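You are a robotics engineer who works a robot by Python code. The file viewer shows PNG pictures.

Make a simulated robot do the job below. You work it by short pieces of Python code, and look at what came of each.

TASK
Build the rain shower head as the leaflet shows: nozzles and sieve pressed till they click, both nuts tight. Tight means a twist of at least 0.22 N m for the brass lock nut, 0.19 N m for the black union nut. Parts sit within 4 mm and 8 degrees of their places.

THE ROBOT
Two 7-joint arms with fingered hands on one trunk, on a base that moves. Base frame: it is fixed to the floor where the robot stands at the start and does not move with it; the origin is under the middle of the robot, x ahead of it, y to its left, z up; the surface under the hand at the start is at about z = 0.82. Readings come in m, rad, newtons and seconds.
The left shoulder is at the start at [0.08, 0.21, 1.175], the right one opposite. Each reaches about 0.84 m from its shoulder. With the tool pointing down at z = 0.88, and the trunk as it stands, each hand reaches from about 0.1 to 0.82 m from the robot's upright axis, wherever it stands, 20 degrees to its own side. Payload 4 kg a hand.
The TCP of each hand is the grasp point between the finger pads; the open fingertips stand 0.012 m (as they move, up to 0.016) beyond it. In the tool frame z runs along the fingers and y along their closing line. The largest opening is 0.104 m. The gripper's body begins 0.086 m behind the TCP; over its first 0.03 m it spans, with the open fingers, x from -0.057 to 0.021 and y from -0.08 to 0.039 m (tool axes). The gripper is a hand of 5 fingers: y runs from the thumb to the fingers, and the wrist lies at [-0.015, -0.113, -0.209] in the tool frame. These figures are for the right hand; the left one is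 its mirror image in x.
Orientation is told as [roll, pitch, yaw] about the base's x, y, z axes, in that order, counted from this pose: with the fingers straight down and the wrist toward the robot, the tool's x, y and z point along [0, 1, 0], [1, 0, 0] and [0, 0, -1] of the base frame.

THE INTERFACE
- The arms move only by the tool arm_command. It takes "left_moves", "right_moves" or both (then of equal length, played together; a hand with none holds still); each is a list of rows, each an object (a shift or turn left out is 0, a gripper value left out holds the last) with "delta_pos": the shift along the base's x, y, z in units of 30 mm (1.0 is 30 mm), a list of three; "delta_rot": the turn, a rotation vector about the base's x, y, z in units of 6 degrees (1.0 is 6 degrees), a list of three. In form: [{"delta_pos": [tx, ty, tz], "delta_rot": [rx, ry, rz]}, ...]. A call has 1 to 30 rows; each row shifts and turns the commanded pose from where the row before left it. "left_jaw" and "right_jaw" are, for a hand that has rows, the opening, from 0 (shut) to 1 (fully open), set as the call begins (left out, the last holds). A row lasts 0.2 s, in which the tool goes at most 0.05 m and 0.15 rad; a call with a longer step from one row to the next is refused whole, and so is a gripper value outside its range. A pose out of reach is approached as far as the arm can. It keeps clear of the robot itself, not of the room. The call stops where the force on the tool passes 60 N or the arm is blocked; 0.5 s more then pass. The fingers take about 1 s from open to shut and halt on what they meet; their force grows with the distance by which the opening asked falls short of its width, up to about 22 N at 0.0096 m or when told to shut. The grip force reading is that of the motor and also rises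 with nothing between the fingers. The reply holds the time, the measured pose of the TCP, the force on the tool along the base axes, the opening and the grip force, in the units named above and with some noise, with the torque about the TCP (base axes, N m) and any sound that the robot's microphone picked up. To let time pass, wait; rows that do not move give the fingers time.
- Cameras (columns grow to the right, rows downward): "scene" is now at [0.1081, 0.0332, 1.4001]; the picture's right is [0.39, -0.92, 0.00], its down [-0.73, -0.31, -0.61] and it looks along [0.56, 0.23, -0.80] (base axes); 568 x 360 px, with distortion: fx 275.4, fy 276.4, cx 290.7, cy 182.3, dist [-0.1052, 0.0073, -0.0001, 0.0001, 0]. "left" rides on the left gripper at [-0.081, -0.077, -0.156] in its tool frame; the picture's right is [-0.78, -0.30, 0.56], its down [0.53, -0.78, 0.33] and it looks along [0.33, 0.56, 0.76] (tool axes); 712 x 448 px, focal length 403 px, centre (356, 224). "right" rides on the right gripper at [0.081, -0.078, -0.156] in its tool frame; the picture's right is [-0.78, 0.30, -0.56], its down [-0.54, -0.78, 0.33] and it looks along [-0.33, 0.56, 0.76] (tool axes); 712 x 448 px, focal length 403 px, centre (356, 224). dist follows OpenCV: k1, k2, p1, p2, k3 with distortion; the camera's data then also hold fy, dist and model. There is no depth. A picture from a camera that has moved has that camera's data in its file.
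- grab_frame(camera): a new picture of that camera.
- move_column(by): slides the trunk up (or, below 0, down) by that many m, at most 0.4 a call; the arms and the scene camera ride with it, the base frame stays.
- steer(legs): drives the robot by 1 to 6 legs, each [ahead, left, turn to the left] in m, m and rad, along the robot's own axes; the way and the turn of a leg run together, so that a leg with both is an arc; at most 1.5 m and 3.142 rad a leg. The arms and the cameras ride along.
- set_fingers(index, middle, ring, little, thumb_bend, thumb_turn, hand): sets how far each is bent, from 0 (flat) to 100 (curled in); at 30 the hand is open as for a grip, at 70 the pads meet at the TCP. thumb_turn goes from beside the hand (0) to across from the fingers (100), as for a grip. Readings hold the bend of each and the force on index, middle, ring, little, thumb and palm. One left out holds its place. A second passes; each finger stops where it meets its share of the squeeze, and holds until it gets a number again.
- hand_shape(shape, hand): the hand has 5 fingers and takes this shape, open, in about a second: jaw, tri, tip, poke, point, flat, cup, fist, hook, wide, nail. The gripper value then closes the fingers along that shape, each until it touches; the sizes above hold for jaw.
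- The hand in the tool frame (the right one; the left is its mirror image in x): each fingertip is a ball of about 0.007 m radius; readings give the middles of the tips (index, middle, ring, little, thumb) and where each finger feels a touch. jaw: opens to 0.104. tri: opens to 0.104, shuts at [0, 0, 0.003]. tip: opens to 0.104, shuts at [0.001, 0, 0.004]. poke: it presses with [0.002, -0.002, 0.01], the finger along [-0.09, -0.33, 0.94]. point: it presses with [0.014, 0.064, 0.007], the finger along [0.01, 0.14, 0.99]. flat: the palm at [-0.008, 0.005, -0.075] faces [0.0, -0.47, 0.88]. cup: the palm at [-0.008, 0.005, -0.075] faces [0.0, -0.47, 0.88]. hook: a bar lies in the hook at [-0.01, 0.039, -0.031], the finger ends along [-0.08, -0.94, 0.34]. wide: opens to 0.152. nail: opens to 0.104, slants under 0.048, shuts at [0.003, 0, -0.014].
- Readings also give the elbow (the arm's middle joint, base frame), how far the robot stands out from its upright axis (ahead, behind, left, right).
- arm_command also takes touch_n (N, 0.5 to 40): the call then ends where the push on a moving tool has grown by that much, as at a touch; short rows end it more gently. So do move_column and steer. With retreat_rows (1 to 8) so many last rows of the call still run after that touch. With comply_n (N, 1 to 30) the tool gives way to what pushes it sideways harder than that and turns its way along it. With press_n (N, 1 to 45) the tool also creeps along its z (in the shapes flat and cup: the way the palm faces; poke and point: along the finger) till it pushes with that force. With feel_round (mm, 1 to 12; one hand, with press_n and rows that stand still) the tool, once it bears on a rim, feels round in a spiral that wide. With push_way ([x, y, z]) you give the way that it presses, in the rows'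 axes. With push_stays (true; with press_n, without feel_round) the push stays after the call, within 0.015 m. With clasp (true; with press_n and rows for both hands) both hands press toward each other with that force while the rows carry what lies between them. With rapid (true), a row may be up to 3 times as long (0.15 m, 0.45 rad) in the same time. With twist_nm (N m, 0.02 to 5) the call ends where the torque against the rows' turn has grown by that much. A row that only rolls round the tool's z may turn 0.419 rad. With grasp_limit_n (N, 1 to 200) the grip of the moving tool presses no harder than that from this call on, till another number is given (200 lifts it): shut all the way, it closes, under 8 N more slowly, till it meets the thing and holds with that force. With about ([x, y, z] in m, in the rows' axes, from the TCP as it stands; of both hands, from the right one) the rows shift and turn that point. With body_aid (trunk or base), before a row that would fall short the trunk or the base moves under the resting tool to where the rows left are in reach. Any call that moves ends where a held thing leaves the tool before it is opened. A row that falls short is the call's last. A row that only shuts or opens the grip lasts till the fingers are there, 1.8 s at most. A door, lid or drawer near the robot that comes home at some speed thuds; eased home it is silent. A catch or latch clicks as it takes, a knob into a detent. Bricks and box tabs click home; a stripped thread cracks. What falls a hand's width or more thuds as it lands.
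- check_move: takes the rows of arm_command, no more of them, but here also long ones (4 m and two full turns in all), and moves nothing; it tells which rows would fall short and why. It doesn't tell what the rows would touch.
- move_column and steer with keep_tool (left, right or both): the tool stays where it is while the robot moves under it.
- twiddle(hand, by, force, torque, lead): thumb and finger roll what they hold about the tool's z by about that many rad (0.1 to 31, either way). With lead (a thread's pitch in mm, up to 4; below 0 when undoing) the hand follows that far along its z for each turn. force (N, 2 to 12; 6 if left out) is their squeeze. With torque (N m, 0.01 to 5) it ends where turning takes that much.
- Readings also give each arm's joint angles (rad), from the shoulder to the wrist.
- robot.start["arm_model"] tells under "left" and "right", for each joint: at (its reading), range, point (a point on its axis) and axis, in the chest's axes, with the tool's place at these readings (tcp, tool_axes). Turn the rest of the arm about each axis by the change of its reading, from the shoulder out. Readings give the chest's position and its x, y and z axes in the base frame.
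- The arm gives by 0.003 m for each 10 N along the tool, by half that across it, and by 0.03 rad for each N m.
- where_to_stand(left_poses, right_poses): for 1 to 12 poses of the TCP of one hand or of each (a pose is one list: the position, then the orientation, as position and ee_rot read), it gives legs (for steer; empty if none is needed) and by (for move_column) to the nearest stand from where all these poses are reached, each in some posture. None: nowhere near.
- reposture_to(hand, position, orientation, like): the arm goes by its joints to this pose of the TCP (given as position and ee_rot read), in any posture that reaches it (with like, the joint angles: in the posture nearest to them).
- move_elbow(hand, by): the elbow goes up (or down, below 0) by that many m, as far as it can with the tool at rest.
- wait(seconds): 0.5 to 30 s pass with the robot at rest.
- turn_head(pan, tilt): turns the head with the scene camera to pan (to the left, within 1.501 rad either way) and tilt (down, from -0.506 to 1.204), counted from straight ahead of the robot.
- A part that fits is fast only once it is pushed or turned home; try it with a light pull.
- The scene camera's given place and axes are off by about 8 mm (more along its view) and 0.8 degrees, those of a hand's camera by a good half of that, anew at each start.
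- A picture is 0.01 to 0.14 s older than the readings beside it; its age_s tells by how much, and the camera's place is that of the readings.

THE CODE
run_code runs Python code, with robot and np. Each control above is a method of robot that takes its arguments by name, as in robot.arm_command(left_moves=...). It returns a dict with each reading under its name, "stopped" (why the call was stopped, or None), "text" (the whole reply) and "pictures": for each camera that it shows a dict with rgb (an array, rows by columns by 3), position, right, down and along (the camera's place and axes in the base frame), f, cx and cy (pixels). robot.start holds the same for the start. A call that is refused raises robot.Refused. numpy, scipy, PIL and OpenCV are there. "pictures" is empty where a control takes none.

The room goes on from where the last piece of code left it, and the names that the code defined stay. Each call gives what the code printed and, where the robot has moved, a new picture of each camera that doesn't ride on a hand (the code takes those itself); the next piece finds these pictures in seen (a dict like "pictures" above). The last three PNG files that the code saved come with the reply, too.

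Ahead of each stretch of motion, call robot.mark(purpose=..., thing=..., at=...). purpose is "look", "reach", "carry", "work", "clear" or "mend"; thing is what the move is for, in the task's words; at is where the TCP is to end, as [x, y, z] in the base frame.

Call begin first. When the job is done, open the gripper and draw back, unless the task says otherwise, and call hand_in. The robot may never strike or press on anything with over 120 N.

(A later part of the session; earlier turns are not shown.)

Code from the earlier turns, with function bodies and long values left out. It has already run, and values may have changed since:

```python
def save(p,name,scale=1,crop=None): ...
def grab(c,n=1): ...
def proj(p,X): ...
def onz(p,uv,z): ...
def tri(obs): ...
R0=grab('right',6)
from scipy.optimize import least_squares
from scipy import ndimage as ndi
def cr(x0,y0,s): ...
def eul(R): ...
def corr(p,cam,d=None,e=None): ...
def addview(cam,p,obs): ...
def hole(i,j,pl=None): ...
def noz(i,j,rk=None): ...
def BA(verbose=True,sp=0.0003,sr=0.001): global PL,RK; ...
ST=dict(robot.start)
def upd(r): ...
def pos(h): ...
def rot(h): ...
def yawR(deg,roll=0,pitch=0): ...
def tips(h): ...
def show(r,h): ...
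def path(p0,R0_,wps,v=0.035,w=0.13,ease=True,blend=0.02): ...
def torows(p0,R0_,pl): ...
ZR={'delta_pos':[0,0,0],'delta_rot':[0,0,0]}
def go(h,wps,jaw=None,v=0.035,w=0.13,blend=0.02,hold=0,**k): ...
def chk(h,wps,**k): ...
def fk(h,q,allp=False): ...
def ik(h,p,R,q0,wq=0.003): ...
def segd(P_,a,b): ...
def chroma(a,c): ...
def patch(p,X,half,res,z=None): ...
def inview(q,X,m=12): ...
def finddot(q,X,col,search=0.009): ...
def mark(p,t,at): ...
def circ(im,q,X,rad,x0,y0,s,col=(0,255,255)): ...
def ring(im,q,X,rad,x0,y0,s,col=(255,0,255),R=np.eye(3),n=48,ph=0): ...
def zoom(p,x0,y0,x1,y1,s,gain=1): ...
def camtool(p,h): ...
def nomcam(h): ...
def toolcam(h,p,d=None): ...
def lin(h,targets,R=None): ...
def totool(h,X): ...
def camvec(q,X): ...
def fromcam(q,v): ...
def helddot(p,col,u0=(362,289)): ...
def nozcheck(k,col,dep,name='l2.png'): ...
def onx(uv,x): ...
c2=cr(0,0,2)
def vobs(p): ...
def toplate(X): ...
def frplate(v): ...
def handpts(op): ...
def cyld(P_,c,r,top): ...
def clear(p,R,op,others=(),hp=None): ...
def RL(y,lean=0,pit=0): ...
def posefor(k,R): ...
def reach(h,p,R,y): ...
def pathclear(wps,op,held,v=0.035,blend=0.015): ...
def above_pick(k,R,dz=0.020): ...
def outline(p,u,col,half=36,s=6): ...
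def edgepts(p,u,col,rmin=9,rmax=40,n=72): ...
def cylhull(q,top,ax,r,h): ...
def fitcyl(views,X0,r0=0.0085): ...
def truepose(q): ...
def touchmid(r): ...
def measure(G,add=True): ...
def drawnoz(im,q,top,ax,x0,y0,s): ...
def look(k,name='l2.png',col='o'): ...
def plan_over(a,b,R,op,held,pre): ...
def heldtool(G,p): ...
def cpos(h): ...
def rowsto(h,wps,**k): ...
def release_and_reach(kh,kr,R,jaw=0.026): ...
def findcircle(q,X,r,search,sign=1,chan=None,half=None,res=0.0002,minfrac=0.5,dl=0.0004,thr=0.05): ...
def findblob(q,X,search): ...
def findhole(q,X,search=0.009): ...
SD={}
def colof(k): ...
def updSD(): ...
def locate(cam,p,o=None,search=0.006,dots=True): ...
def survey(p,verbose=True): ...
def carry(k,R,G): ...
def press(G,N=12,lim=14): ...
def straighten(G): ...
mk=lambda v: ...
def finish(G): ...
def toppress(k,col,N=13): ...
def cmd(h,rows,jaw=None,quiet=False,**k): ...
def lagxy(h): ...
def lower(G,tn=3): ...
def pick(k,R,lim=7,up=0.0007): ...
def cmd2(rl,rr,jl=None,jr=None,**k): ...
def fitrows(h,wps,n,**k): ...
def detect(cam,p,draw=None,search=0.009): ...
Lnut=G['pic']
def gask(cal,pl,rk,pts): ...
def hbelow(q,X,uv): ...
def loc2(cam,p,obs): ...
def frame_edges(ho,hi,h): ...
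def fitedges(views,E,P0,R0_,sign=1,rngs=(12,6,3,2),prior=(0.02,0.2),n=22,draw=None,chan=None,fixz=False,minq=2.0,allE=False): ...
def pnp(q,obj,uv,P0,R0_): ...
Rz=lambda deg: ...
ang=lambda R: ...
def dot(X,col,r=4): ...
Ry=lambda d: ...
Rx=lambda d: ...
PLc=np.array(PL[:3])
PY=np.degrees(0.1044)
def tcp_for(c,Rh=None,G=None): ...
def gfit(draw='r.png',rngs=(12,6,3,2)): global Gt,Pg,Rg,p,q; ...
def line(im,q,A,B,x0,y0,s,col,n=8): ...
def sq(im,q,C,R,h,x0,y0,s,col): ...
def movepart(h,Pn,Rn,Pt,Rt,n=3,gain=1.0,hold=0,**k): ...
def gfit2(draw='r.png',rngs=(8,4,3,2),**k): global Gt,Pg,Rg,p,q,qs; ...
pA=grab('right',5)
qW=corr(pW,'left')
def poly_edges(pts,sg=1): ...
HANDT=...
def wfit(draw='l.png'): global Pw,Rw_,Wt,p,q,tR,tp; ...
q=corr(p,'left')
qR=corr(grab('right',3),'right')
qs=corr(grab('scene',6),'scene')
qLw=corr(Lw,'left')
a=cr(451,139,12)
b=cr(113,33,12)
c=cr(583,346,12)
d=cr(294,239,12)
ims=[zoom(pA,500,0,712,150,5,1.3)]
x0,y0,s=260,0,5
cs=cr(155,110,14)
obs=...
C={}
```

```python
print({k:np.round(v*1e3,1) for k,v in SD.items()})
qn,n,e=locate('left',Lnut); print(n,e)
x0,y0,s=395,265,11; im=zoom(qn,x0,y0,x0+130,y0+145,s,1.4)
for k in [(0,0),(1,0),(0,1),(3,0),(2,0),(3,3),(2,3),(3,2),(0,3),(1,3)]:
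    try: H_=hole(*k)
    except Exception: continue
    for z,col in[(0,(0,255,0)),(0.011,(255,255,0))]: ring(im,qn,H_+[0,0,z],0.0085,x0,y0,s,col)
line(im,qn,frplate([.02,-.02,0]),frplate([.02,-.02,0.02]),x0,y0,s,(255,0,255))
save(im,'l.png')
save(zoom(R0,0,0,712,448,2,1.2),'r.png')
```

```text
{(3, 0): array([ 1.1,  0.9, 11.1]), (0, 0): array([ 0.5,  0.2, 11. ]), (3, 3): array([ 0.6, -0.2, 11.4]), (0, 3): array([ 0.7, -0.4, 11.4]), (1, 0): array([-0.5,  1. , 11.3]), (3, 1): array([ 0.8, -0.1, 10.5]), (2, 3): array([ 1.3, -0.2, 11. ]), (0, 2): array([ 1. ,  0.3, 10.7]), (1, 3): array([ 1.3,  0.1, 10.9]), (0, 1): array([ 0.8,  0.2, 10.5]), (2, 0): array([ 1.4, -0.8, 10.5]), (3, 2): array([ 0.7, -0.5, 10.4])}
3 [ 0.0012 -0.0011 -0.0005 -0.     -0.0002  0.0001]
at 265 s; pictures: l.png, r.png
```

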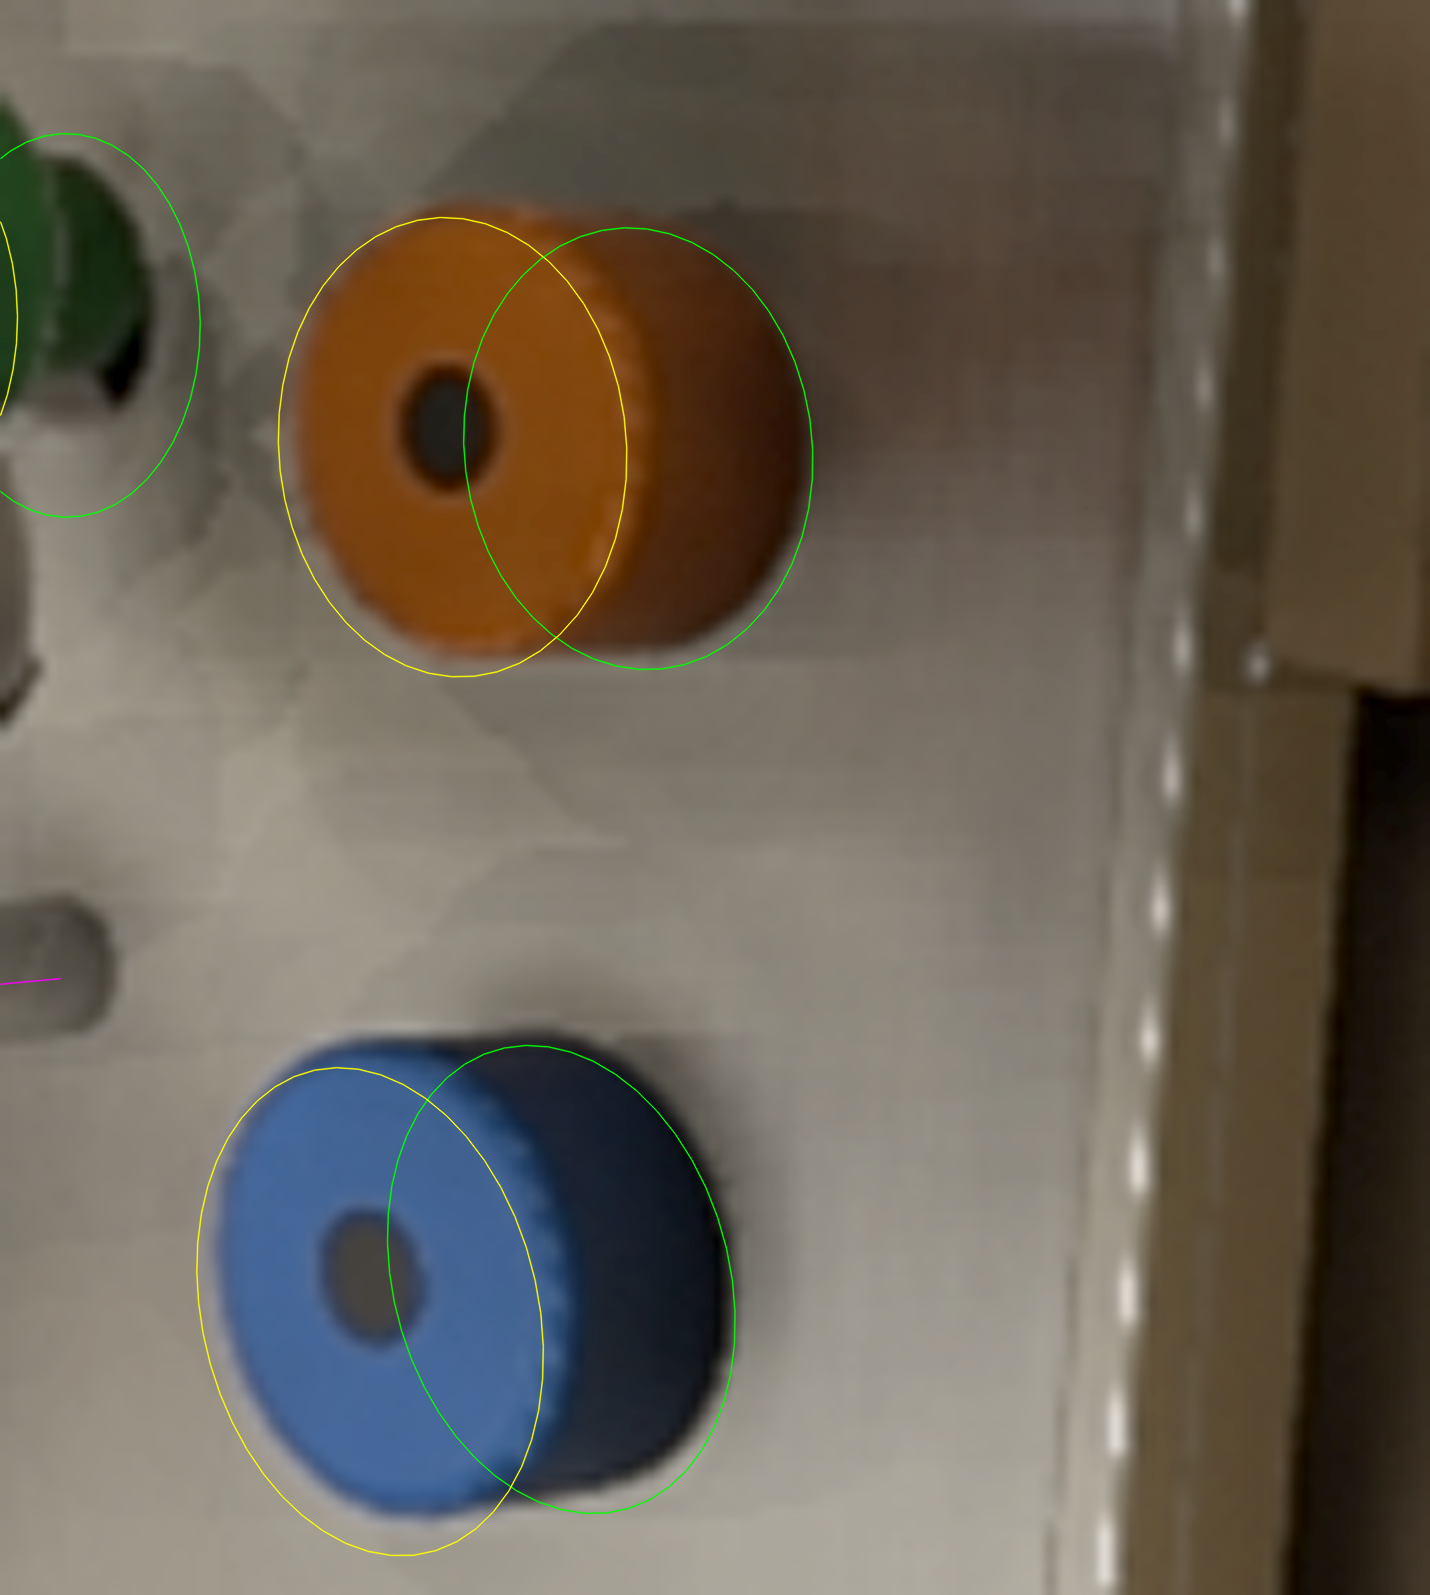

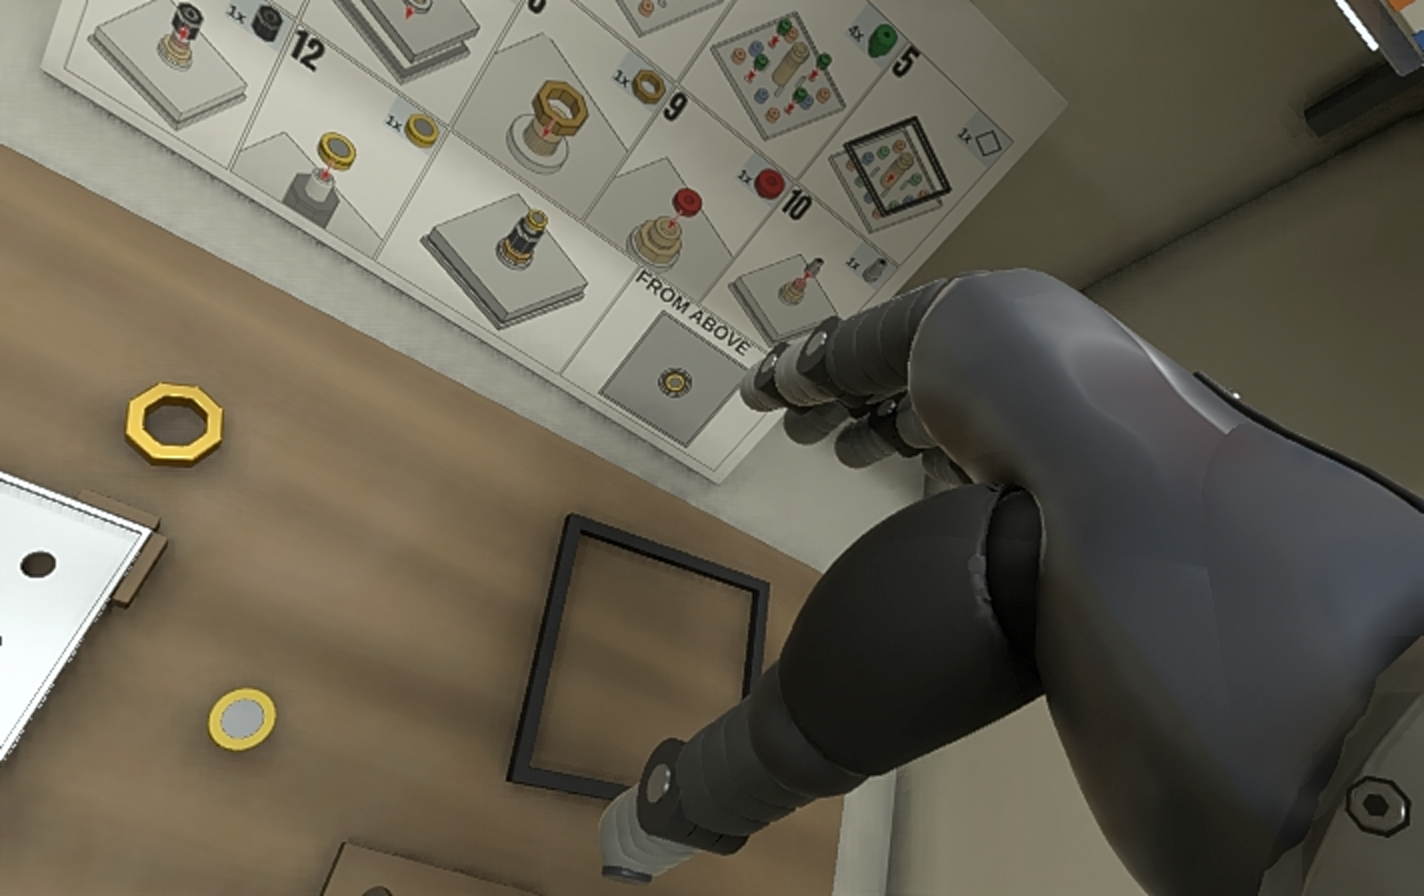

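```python
mark('work','white plate',PLc+[0,0,0.026])
Rb=grab('right',6)
r=go('left',[(np.array([0.5150,0.2172,0.881]),yawR(7))],jaw=0.046,v=0.022,blend=0.01)
r=cmd('left',[mk([0,0,-0.002])]*10,touch_n=10)
Ra=grab('right',6)
def subshift(A,B,box):
    x0,y0,x1,y1=box; a=A['rgb'].astype(np.float32).mean(2); b=B['rgb'].astype(np.float32).mean(2)
    t=a[y0:y1,x0:x1]; yy,xx=np.mgrid[y0:y1,x0:x1]
    f=lambda e:(ndi.map_coordinates(b,[yy+e[1],xx+e[0]],order=3)*e[2]+e[3]-t).ravel()
    return np.round(least_squares(f,[0,0,1,0],diff_step=None,x_scale=[1,1,.1,10]).x[:2],2)
print('white',subshift(Rb,Ra,(100,40,136,62)),'slot',subshift(Rb,Ra,(50,42,72,60)),'block',subshift(Rb,Ra,(128,85,168,115)))
X=frplate([.064,-.064,.016]); print('px per mm down',proj(qR,X-[0,0,.001])-proj(qR,X))
save(np.hstack([zoom(Rb,0,0,180,200,4,1.5),zoom(Ra,0,0,180,200,4,1.5)]),'r.png')
```

```text
clock=266.6 | position=[0.5149, 0.2171, 0.8804] | ee_rot=[0.006, 0.002, 0.12] | wrist_force=[-0.2, -0.2, 0.0] | torque=[0.01, -0.01, 0.02] | grip_width=0.046 | gripper_force=0.1 | finger forces=[0.0, 0.1, 0.1, 0.0, 0.1, 0.0]
   extra: {"left joints allow a turn about the tool's z of": [3.316, -2.967]}
clock=268.7 | position=[0.5153, 0.2169, 0.8737] | ee_rot=[0.006, 0.002, 0.12] | wrist_force=[-0.7, -0.8, 2.4] | torque=[-0.06, -0.07, 0.0] | grip_width=0.0462 | gripper_force=0.0 | finger forces=[2.2, 0.0, 0.1, 0.0, 0.3, 0.0]
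   STOP: stopped in row 8 (left hand): the force on the tool changed by as much as was asked; the commanded pose now lies on the row's line, as far along as the tool got
   extra: {'left_touch': [[-0.0136, 0.0313, 0.012], None, None, None, None], "left joints allow a turn about the tool's z of": [3.316, -2.967], 'stopped in row 8 (left hand)': "the force on the tool changed by as much as was asked; the commanded pose now lies on the row's line, as far along as the tool got"}
white [0.2  0.76] slot [-0.14  0.49] block [-0.19 -0.14]
px per mm down [-0.2134  0.9519]
at 269 s; pictures: scene, r.png
```

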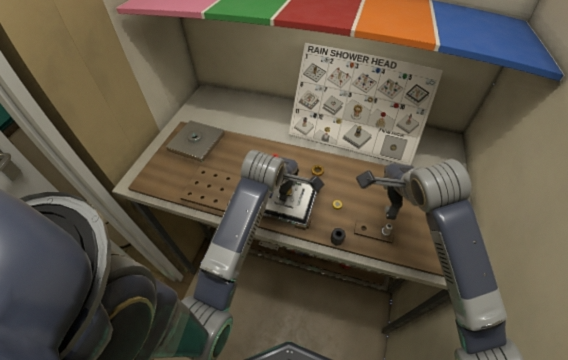

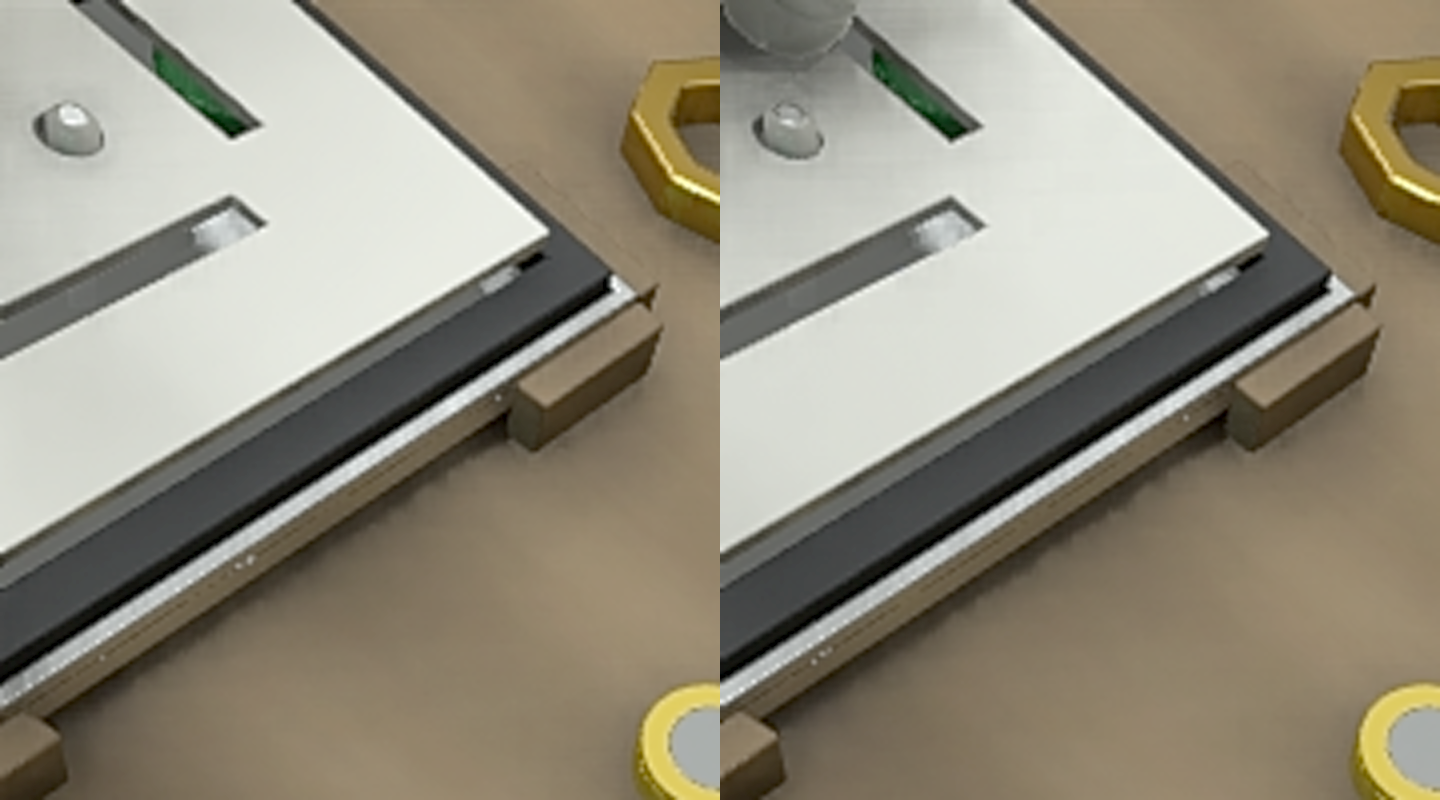

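```python
CC=np.array([0.6096,0.5952,0.8616]); CY=1.4; HY=27
mark('reach','cover',CC+[0,0,0.002])
wps=[(np.array([0.515,0.217,0.945]),None),(np.array([0.55,0.36,0.95]),yawR(18)),(CC+[-0.002,-0.006,0.045],yawR(HY)),(CC+[-0.001,0,0.022],yawR(HY))]
chk('left',wps+[(CC,yawR(HY))])
r=go('left',wps,jaw=0.058,v=0.036,blend=0.018)
pC=grab('left',4); qC=corr(pC,'left'); qC['hand']='left'; tp,tR=truepose(qC)
CE=[e for e in frame_edges(0.071,None,0.018)]
x0,y0,s=0,0,2; im=zoom(qC,0,0,712,448,s,1.4); sq(im,qC,CC-[0,0,0.01],Rz(CY),0.071,x0,y0,s,(0,255,255)); sq(im,qC,CC-[0,0,0.0276],Rz(CY),0.071,x0,y0,s,(255,255,0)); ring(im,qC,CC,0.0125,x0,y0,s,(255,0,0)); ring(im,qC,CC,0.022,x0,y0,s,(255,0,0)); save(im,'l.png')
```

```text
every row is in reach
left fingertips at the last pose, as now bent (base frame): [[0.641, 0.6, 0.858], [0.633, 0.616, 0.858], [0.592, 0.614, 0.916], [0.586, 0.623, 0.923], [0.582, 0.581, 0.858]]
clock=272.9 | position=[0.609, 0.5951, 0.8851] | ee_rot=[-0.001, -0.008, 0.471] | wrist_force=[0.0, -0.3, -0.9] | torque=[0.02, 0.02, 0.0] | grip_width=0.0573 | gripper_force=0.0 | finger forces=[0.0, 0.1, 0.0, 0.1, 0.0, 0.0]
   extra: {"left joints allow a turn about the tool's z of": [0.349, -0.873]}
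at 273 s; pictures: scene, l.png
```

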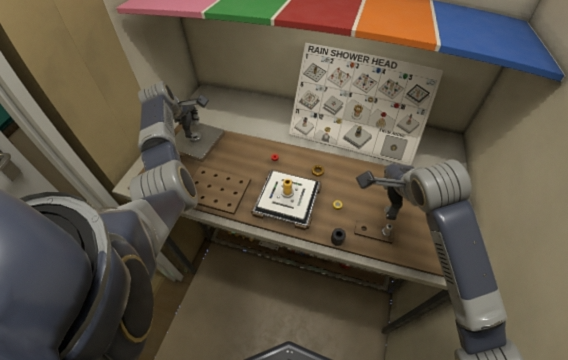

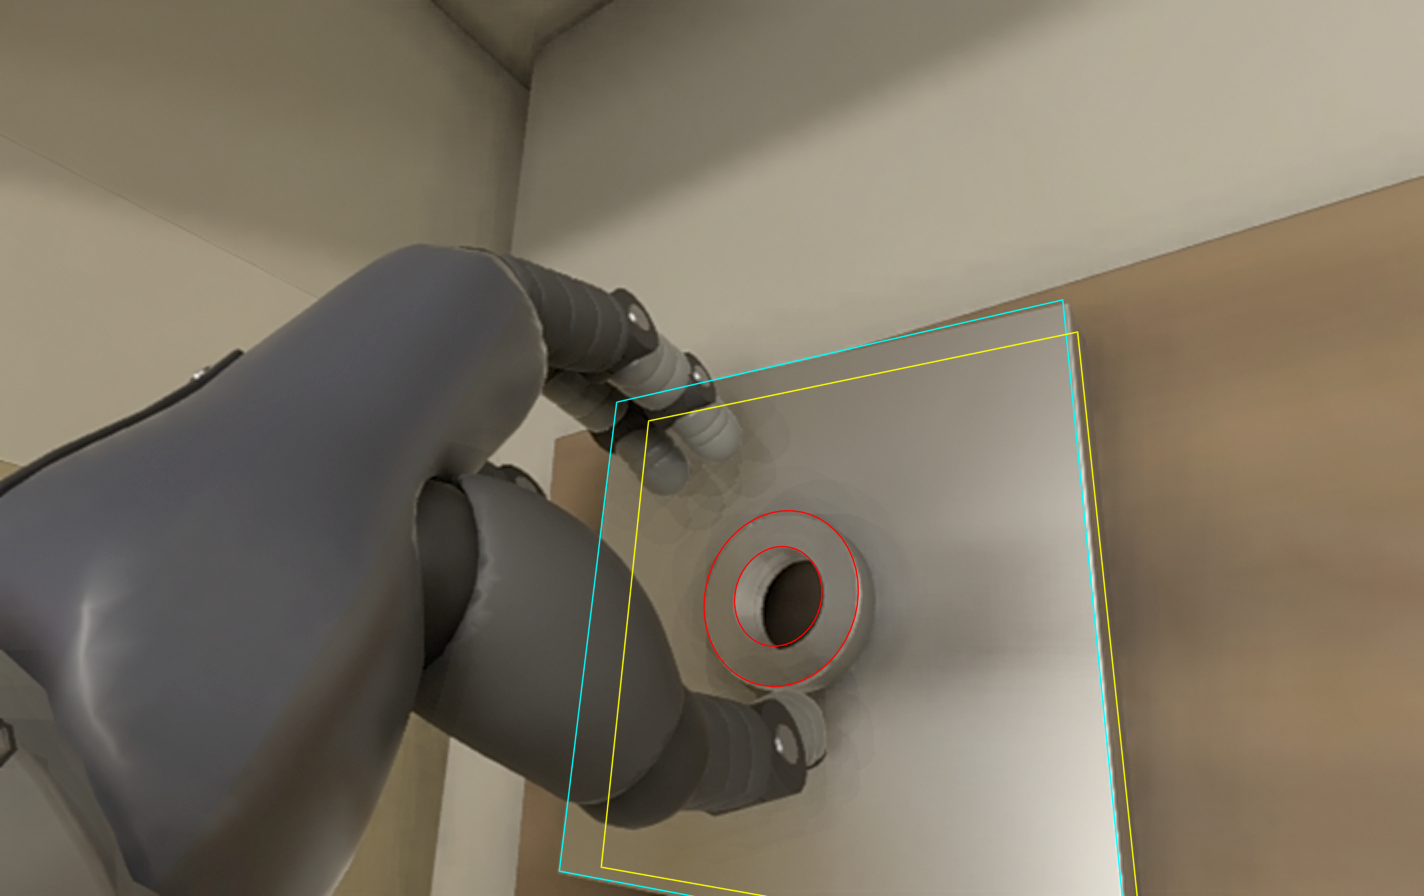

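```python
f=findcircle(qC,CC,0.0125,0.003,sign=1,minfrac=0.25,thr=0.02); print(f)
CC2=np.array([0.6092,0.5949,0.8616])
d=np.array([CC2[0],CC2[1],0.872])-tp; print(d)
r=cmd('left',[mk(d*0.5)]*2+[mk([0,0,-0.002])]*7,touch_n=2.5,jaw=0.055)
r=cmd('left',[ZR]*3,jaw=0.0,grasp_limit_n=12)
print(ST['left_fingertips'])
p=grab('left',3); qC0=corr(p,'left'); qC0['hand']='left'
mark('carry','cover',PLc+[0,0,0.038])
r=cmd('left',[mk([-z*0.25,-z*0.3,z]) if i>1 else mk([0,0,z]) for i,z in enumerate((0.003,0.006,0.009,0.009,0.005))]+[ZR]*2)
p=grab('left',3); q=corr(p,'left'); q['hand']='left'
save(np.hstack([zoom(qC0,270,100,620,448,2.6,1.3),zoom(q,270,100,620,448,2.6,1.3)]),'l.png')
```

```text
(array([387.9774, 298.3104]), array([0.609 , 0.5951, 0.8616]), np.float64(0.5833333333333334))
[-0.0013 -0.0002 -0.0122]
clock=275.2 | position=[0.6074, 0.5937, 0.8657] | ee_rot=[-0.001, -0.006, 0.469] | wrist_force=[0.2, -0.5, 1.3] | torque=[-0.05, 0.03, 0.02] | grip_width=0.0552 | gripper_force=0.1 | finger forces=[0.0, 0.1, 0.0, 0.0, 1.3, 0.1]
   STOP: stopped in row 8 (left hand): the force on the tool changed by as much as was asked; the commanded pose now lies on the row's line, as far along as the tool got
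   extra: {'left_touch': [None, None, None, None, [-0.003, -0.0398, 0.0126]], "left joints allow a turn about the tool's z of": [0.349, -0.873], 'stopped in row 8 (left hand)': "the force on the tool changed by as much as was asked; the commanded pose now lies on the row's line, as far along as the tool got"}
clock=276.9 | position=[0.6075, 0.5941, 0.8658] | ee_rot=[-0.002, -0.004, 0.469] | wrist_force=[-0.3, 0.8, 0.4] | torque=[0.01, 0.03, -0.01] | grip_width=0.0367 | gripper_force=12.2 | finger forces=[6.0, 6.2, 0.0, 0.0, 12.6, 0.1]
   extra: {'left_mean force': [-0.23, 0.46, 1.22], 'left_touch': [[-0.0085, 0.0209, 0.0039], [0.0069, 0.0202, 0.0038], None, None, [-0.0005, -0.0224, 0.004]], 'right_mean force': [0.0, -0.07, 0.18], "left joints allow a turn about the tool's z of": [0.349, -0.873]}
[[-0.0099, 0.0241, 0.0047], [0.0085, 0.0244, 0.004], [0.0251, -0.0075, -0.0606], [0.036, -0.0073, -0.0666], [-0.0004, -0.0275, 0.0027]]
clock=278.6 | position=[0.6015, 0.5878, 0.8957] | ee_rot=[-0.002, -0.004, 0.469] | wrist_force=[-0.3, 0.0, -3.0] | torque=[-0.01, -0.04, 0.01] | grip_width=0.0361 | gripper_force=11.9 | finger forces=[5.6, 5.6, 0.0, 0.0, 11.0, 0.1]
   extra: {'left_mean force': [0.02, -0.24, -2.65], 'left_touch': [[-0.0091, 0.0203, 0.0034], [0.0065, 0.0189, 0.0038], None, None, [-0.0016, -0.022, 0.0026]], 'right_mean force': [-0.07, 0.28, -0.06], "left joints allow a turn about the tool's z of": [0.524, -1.047]}
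at 279 s; pictures: scene, l.png
```

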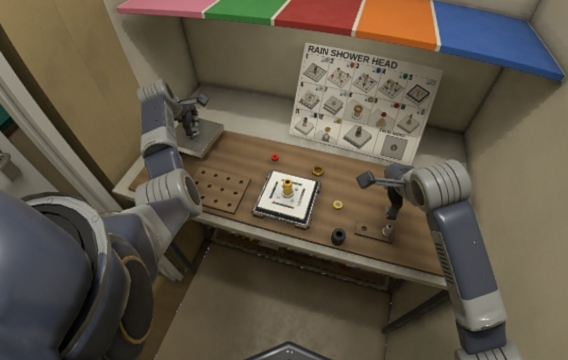

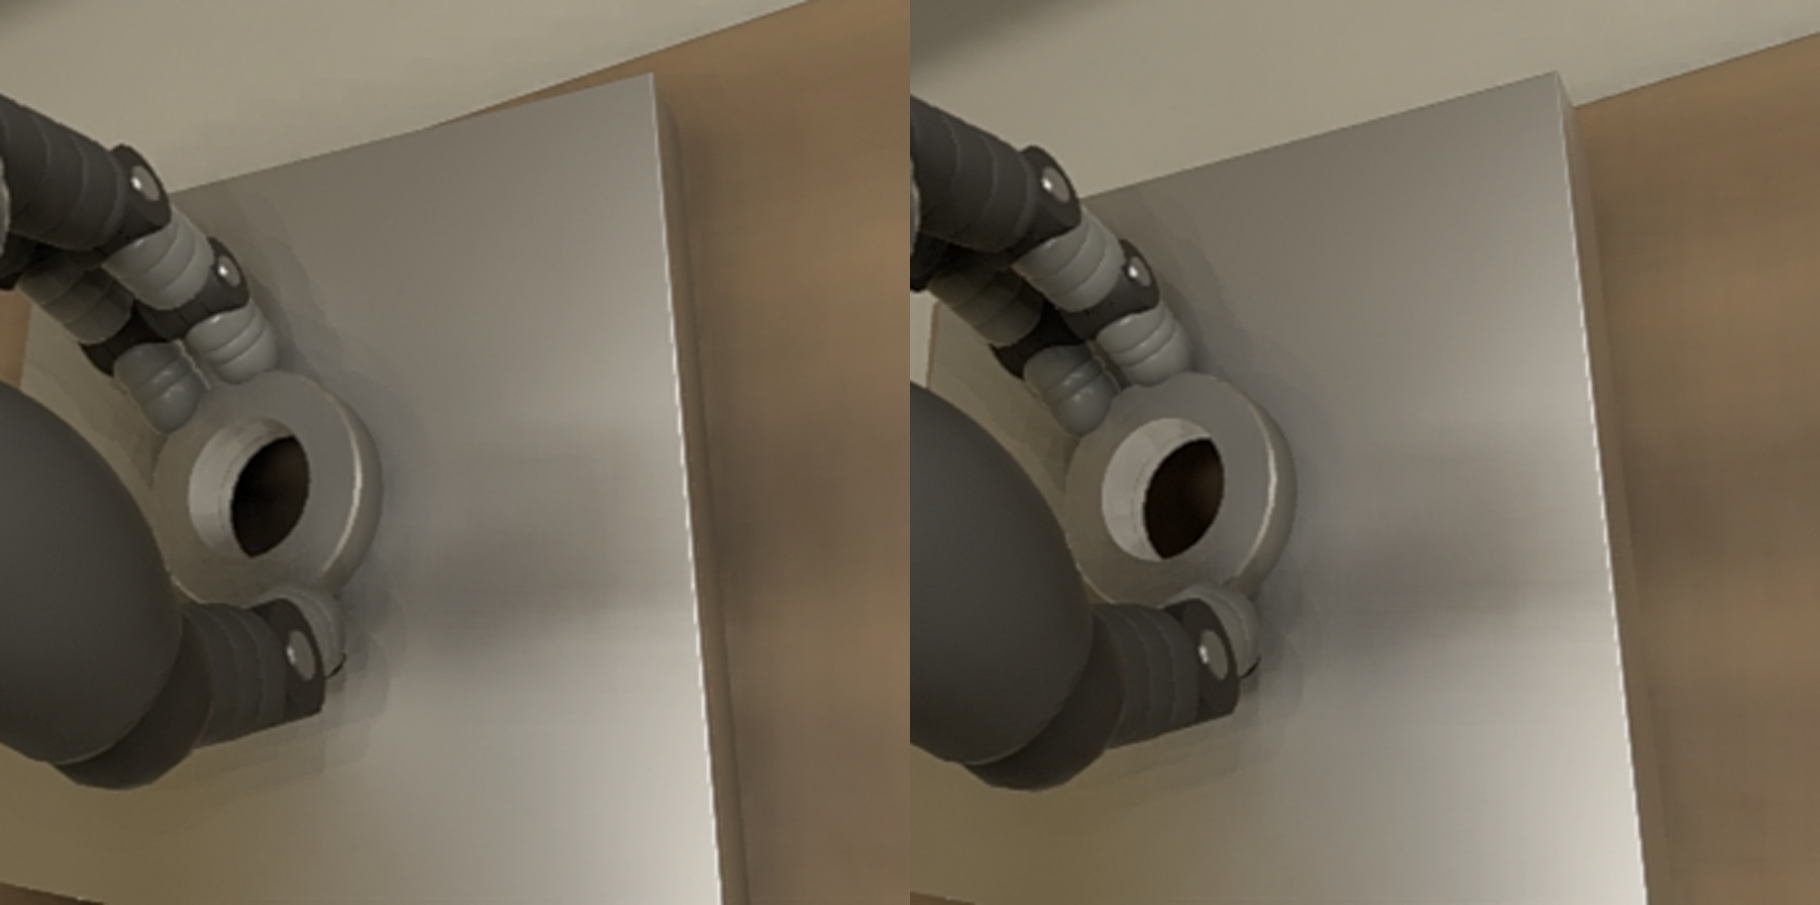

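```python
def circ_edges(r,z,sg,n=12):
    t=np.linspace(0,2*np.pi,n+1); E=[]
    for a in t[:-1]:
        u=np.array([np.cos(a),np.sin(a),0]); w=np.array([-np.sin(a),np.cos(a),0])
        E.append((r*u-w*0.0004+[0,0,z],r*u+w*0.0004+[0,0,z],sg*u,np.array([0,0,1.])))
    return E
def split(E,m):
    out=[]
    for a,b,n1,n2 in E:
        d=(b-a)/np.linalg.norm(b-a)
        for t in np.linspace(0,1,m): x=a+(b-a)*t; out.append((x-d*0.0004,x+d*0.0004,n1,n2))
    return out
CE=split([e for e in frame_edges(0.0713,None,0.019) if e[3][2]>0],22)+circ_edges(0.0125,0.009,-1,24)
def cfit(qq,P0,R0_,draw='l.png',prior=(0.002,0.02),rngs=(5,3,2),more=[]):
    return fitedges([(qq,HANDT)]+more,CE,P0,R0_,0,rngs=rngs,prior=prior,n=1,allE=True,draw=draw,minq=1.0)
tp0,tR0=truepose(qC0); Pc,Rc_,n2,inl=cfit(qC0,np.array([0.609,0.595,0.853]),Rz(CY),prior=(0.002,0.004)); print(Pc,ang(Rc_),n2,inl)
Ct=(tR0.T@(Pc-tp0),tR0.T@Rc_); tp,tR=truepose(q)
Pc,Rc_,n2,inl=cfit(q,tp+tR@Ct[0],tR@Ct[1]); print(Pc,ang(Rc_),n2,inl); print(Ct[0]); Ct=(tR.T@(Pc-tp),tR.T@Rc_); print(Ct[0])
Rh=Rz(PY)@Ct[1].T; hov=tcp_for(PLc+[-0.0018,0,0.0673+0.004+0.004],Rh,Ct); print(hov,eul(Rh))
wps=[(np.array([0.585,0.52,0.945]),None),(np.array([0.53,0.31,0.965]),Rh),(np.array([hov[0],hov[1]+0.002,0.962]),Rh),(hov,Rh)]
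chk('left',wps)
```

```text
[0.6082 0.5945 0.8525] [0.55 0.99 1.27] 56 0.875
[0.6025 0.5866 0.8847] [0.91 1.22 2.53] 57 0.8421052631578947
[ 0.0008 -0.0002  0.0103]
[ 0.0005 -0.0006  0.0107]
[0.5148 0.2181 0.9323] [-0.0237 -0.0189  0.5315]
every row is in reach
left fingertips at the last pose, as now bent (base frame): [[0.541, 0.222, 0.927], [0.531, 0.238, 0.927], [0.496, 0.238, 0.995], [0.489, 0.247, 1.0], [0.492, 0.204, 0.927]]
at 279 s; pictures: scene, l.png
```

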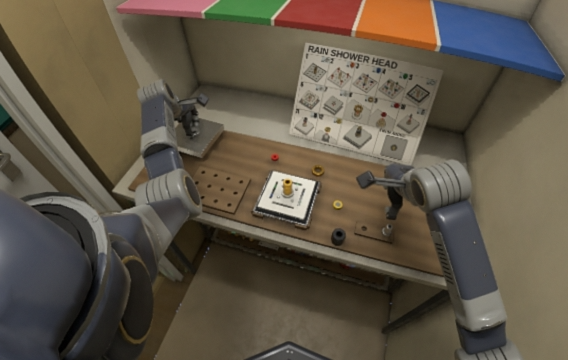

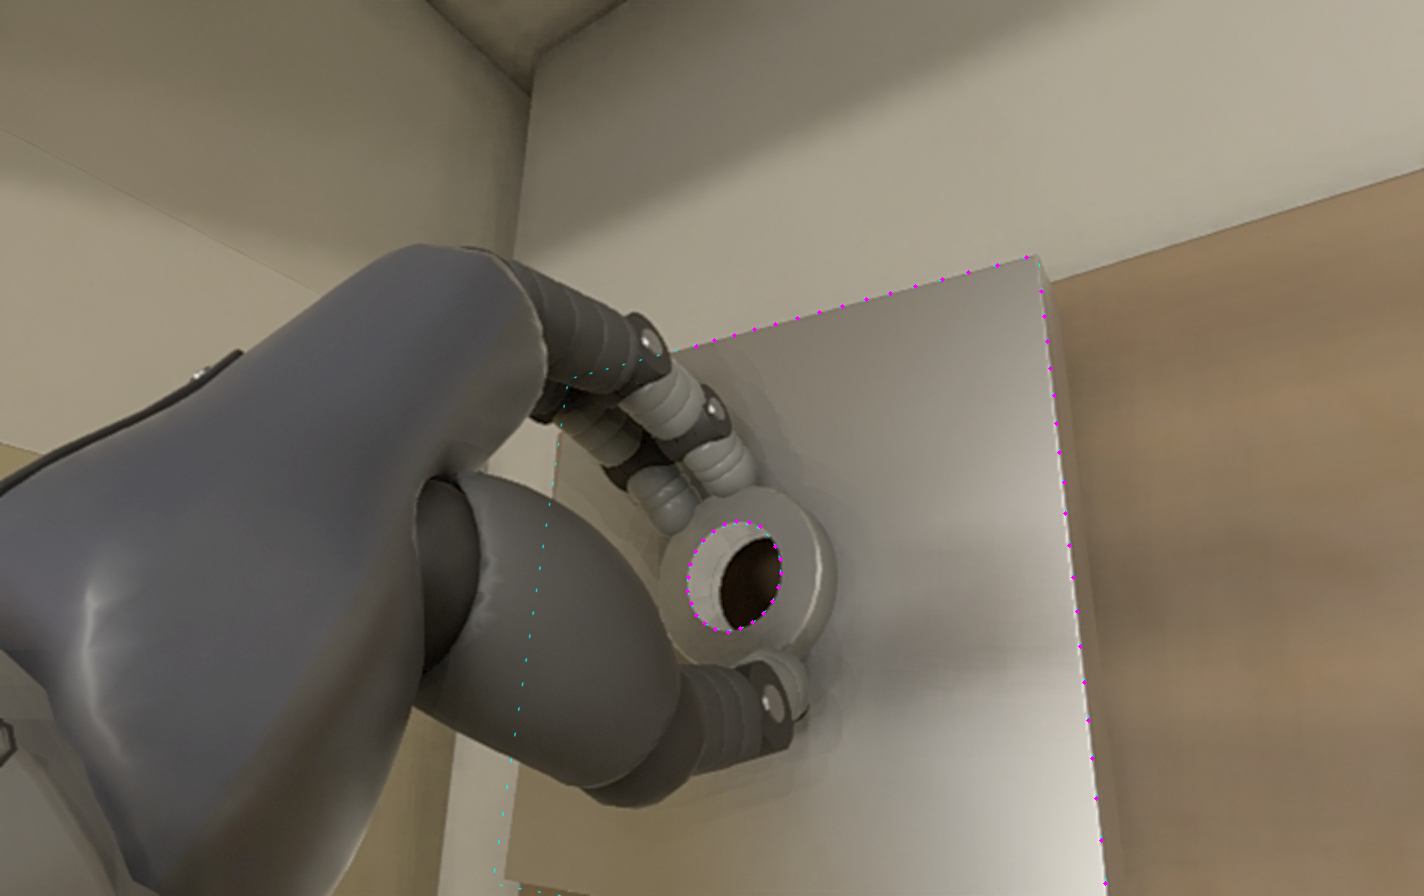

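```python
CB=(Rz(1.27)@Ry(0.99)@Rx(0.55)).T@Rz(1.3)
Rh=Rz(PY)@(Ct[1]@CB).T; hov=tcp_for(PLc+[-0.0015,0,0.0673+0.004+0.004],Rh,Ct); print(hov,eul(Rh))
wps=[(np.array([0.585,0.52,0.945]),None),(np.array([0.53,0.31,0.965]),Rh),(np.array([hov[0],hov[1]+0.001,0.962]),Rh),(hov+[0,0,0.002],Rh)]
r=go('left',wps,v=0.028,blend=0.015,hold=1,grasp_limit_n=14)
def cview():
    global p,q,tp,tR,Pc,Rc_,Ct
    p=grab('left',4); q=corr(p,'left'); q['hand']='left'; tp,tR=truepose(q)
    Pc,Rc_,n2,inl=cfit(q,tp+tR@Ct[0],tR@Ct[1],draw=None); Ct=(tR.T@(Pc-tp),tR.T@Rc_); Rc_=Rc_@CB
    print(np.round(toplate(Pc)*1e3,1),ang(Rz(-PY)@Rc_),n2,inl,Ct[0])
    x0,y0,s=0,0,2; im=zoom(q,0,0,712,448,s,1.3); sq(im,q,PLc+[0,0,0.003],Rz(PY),0.075,x0,y0,s,(255,0,0)); sq(im,q,Pc,Rc_,0.0713,x0,y0,s,(0,255,255)); save(im,'l.png')
    x0,y0,s=325,240,10; im=zoom(q,x0,y0,x0+95,y0+95,s,1.8); im2=im.copy(); ring(im2,q,PLc+[0,0,0.0673],0.0065,x0,y0,s,(255,0,0)); ring(im2,q,PLc+[0,0,0.0673],0.0112,x0,y0,s,(255,0,0)); ring(im2,q,Pc+Rc_@[0,0,0.009],0.0125,x0,y0,s,(0,255,255)); ring(im2,q,Pc+Rc_@[0,0,-0.003],0.0125,x0,y0,s,(0,255,0)); save(np.hstack([im,im2]),'l0.png')
cview()
```

```text
[0.5153 0.218  0.9323] [-0.0078 -0.0072  0.5307]
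clock=282.9 | position=[0.5178, 0.2194, 0.9341] | ee_rot=[-0.006, -0.006, 0.534] | wrist_force=[1.2, -0.4, -3.9] | torque=[0.0, 0.03, 0.01] | grip_width=0.0339 | gripper_force=14.0 | finger forces=[6.5, 6.3, 0.1, 0.1, 12.3, 0.1]
   extra: {'left_touch': [[-0.008, 0.0197, 0.0041], [0.0075, 0.0186, 0.0034], None, None, [-0.0005, -0.022, 0.0022]], "left joints allow a turn about the tool's z of": [3.84, -2.793]}
[ 3.5 -0.  74.8] [ 0.64 -0.06  0.26] 58 0.8103448275862069 [-0.      0.      0.0119]
at 283 s; pictures: scene, l.png, l0.png
```

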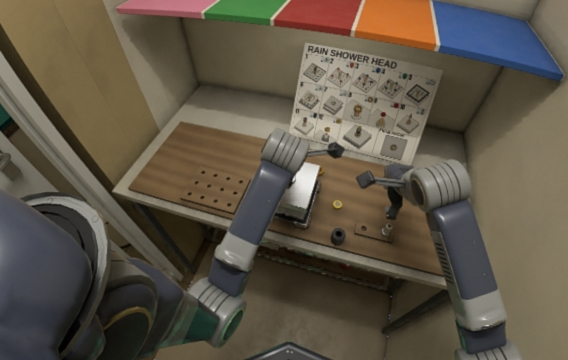

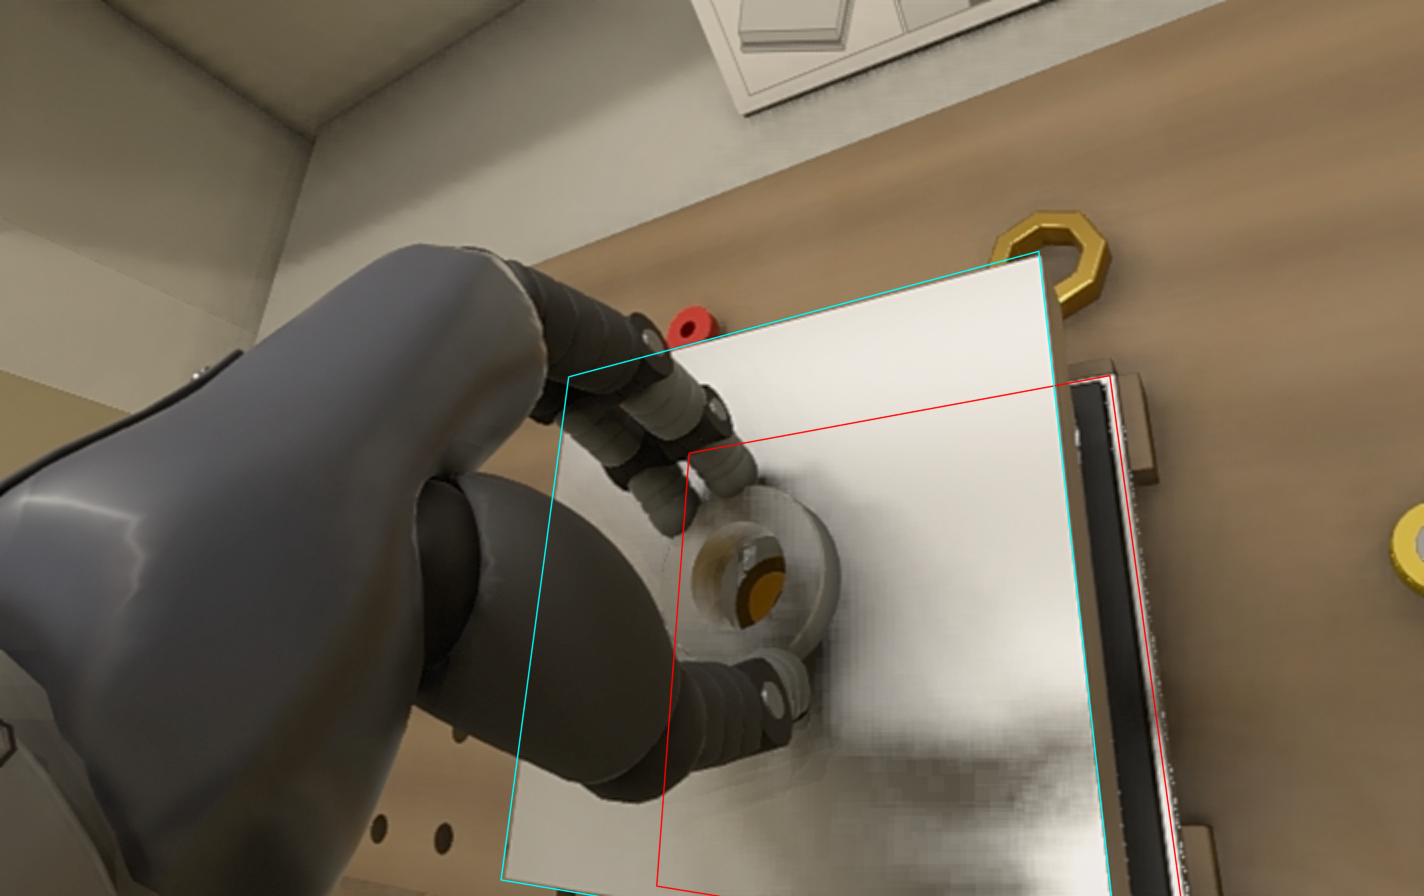

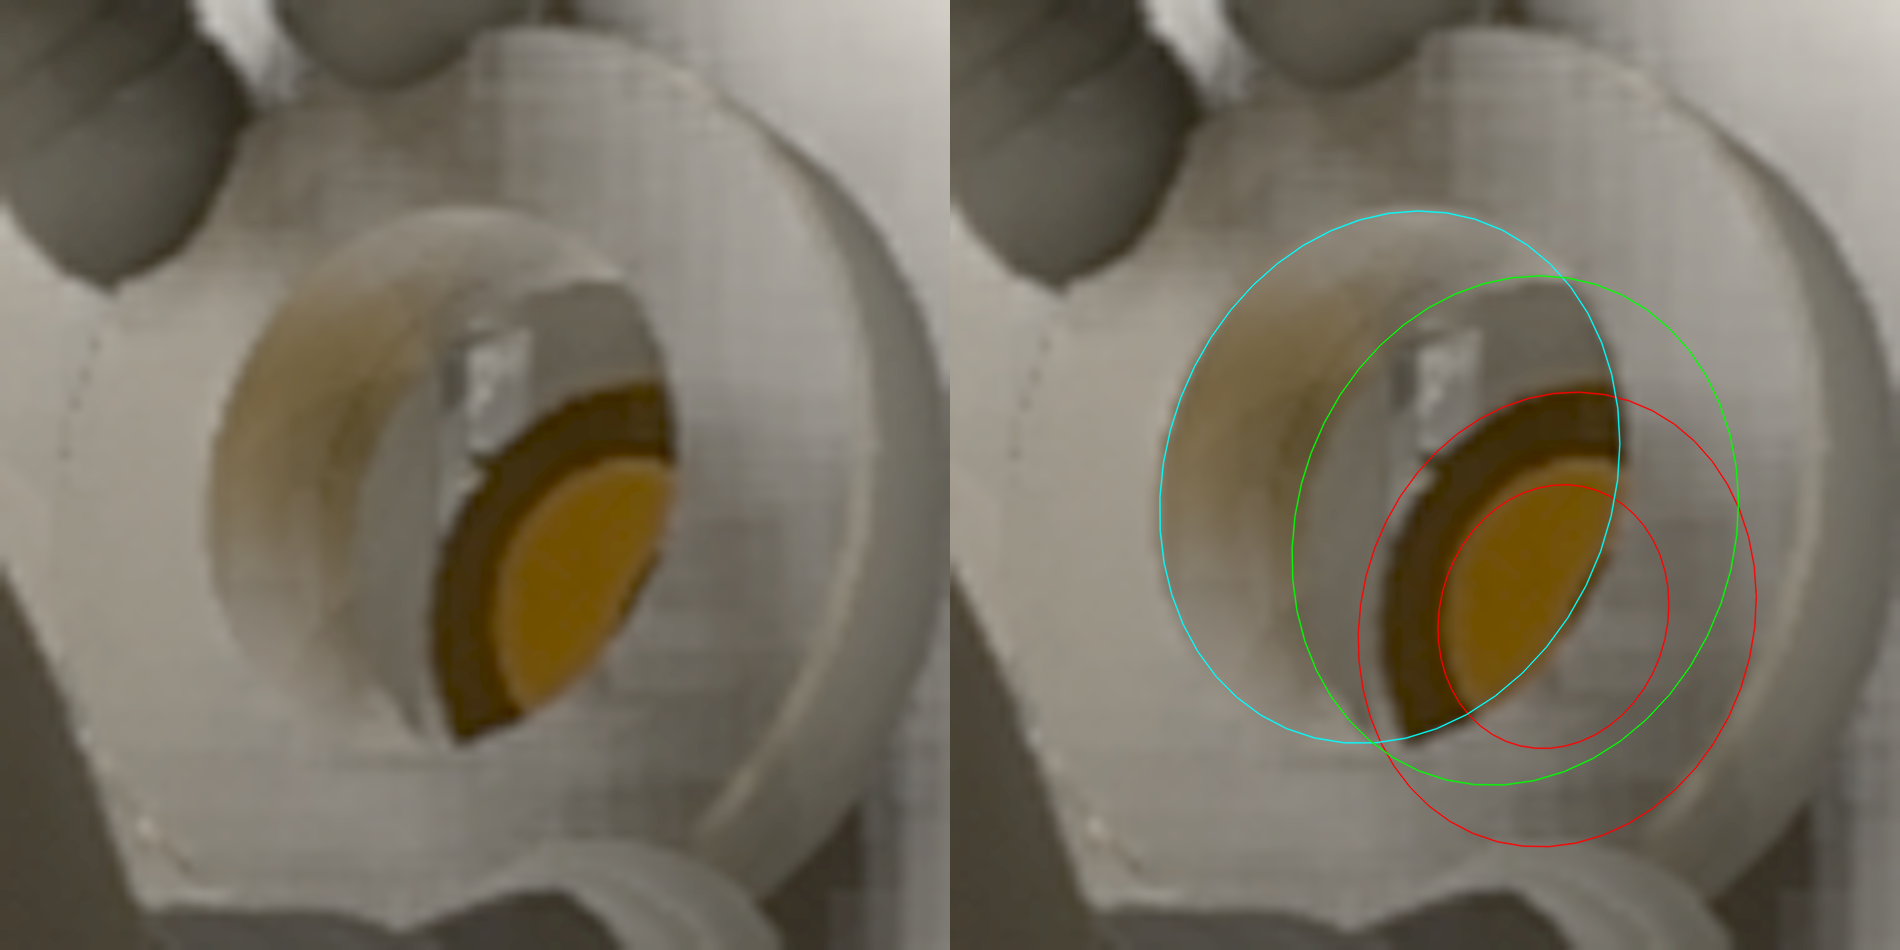

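```python
r=movepart('left',Pc,Rc_,frplate([0.0009,-0.0007,0.0725]),Rz(PY),n=3,gain=0.9)
r=cmd('left',[mk([0,0,-0.002])]*5,touch_n=3)
cview()
```

```text
shift [-2.3 -0.7 -2.3] turn [-0.57 -0.01 -0.24]
clock=284.1 | position=[0.5148, 0.2178, 0.9311] | ee_rot=[-0.016, -0.004, 0.528] | wrist_force=[0.6, 0.1, -2.9] | torque=[-0.02, 0.0, -0.03] | grip_width=0.0335 | gripper_force=14.2 | finger forces=[6.9, 6.7, 0.0, 0.1, 12.9, 0.1]
   extra: {'left_touch': [[-0.0087, 0.0201, 0.004], [0.0073, 0.019, 0.004], None, None, [-0.0012, -0.0222, 0.0039]], "left joints allow a turn about the tool's z of": [3.84, -2.793]}
clock=285.6 | position=[0.5153, 0.2183, 0.9209] | ee_rot=[-0.016, -0.003, 0.528] | wrist_force=[-0.7, -0.2, -3.3] | torque=[0.03, -0.01, 0.02] | grip_width=0.0335 | gripper_force=14.3 | finger forces=[7.0, 6.7, 0.0, 0.1, 12.9, 0.1]
   extra: {'left_touch': [[-0.0084, 0.02, 0.0037], [0.0068, 0.0191, 0.0043], None, None, [-0.0006, -0.0218, 0.003]], "left joints allow a turn about the tool's z of": [3.84, -2.793]}
[-0.8  0.6 60.7] [ 0.87  0.25 -0.33] 59 0.8983050847457628 [ 0.0005 -0.0003  0.0121]
at 286 s; pictures: scene, l.png, l0.png
```

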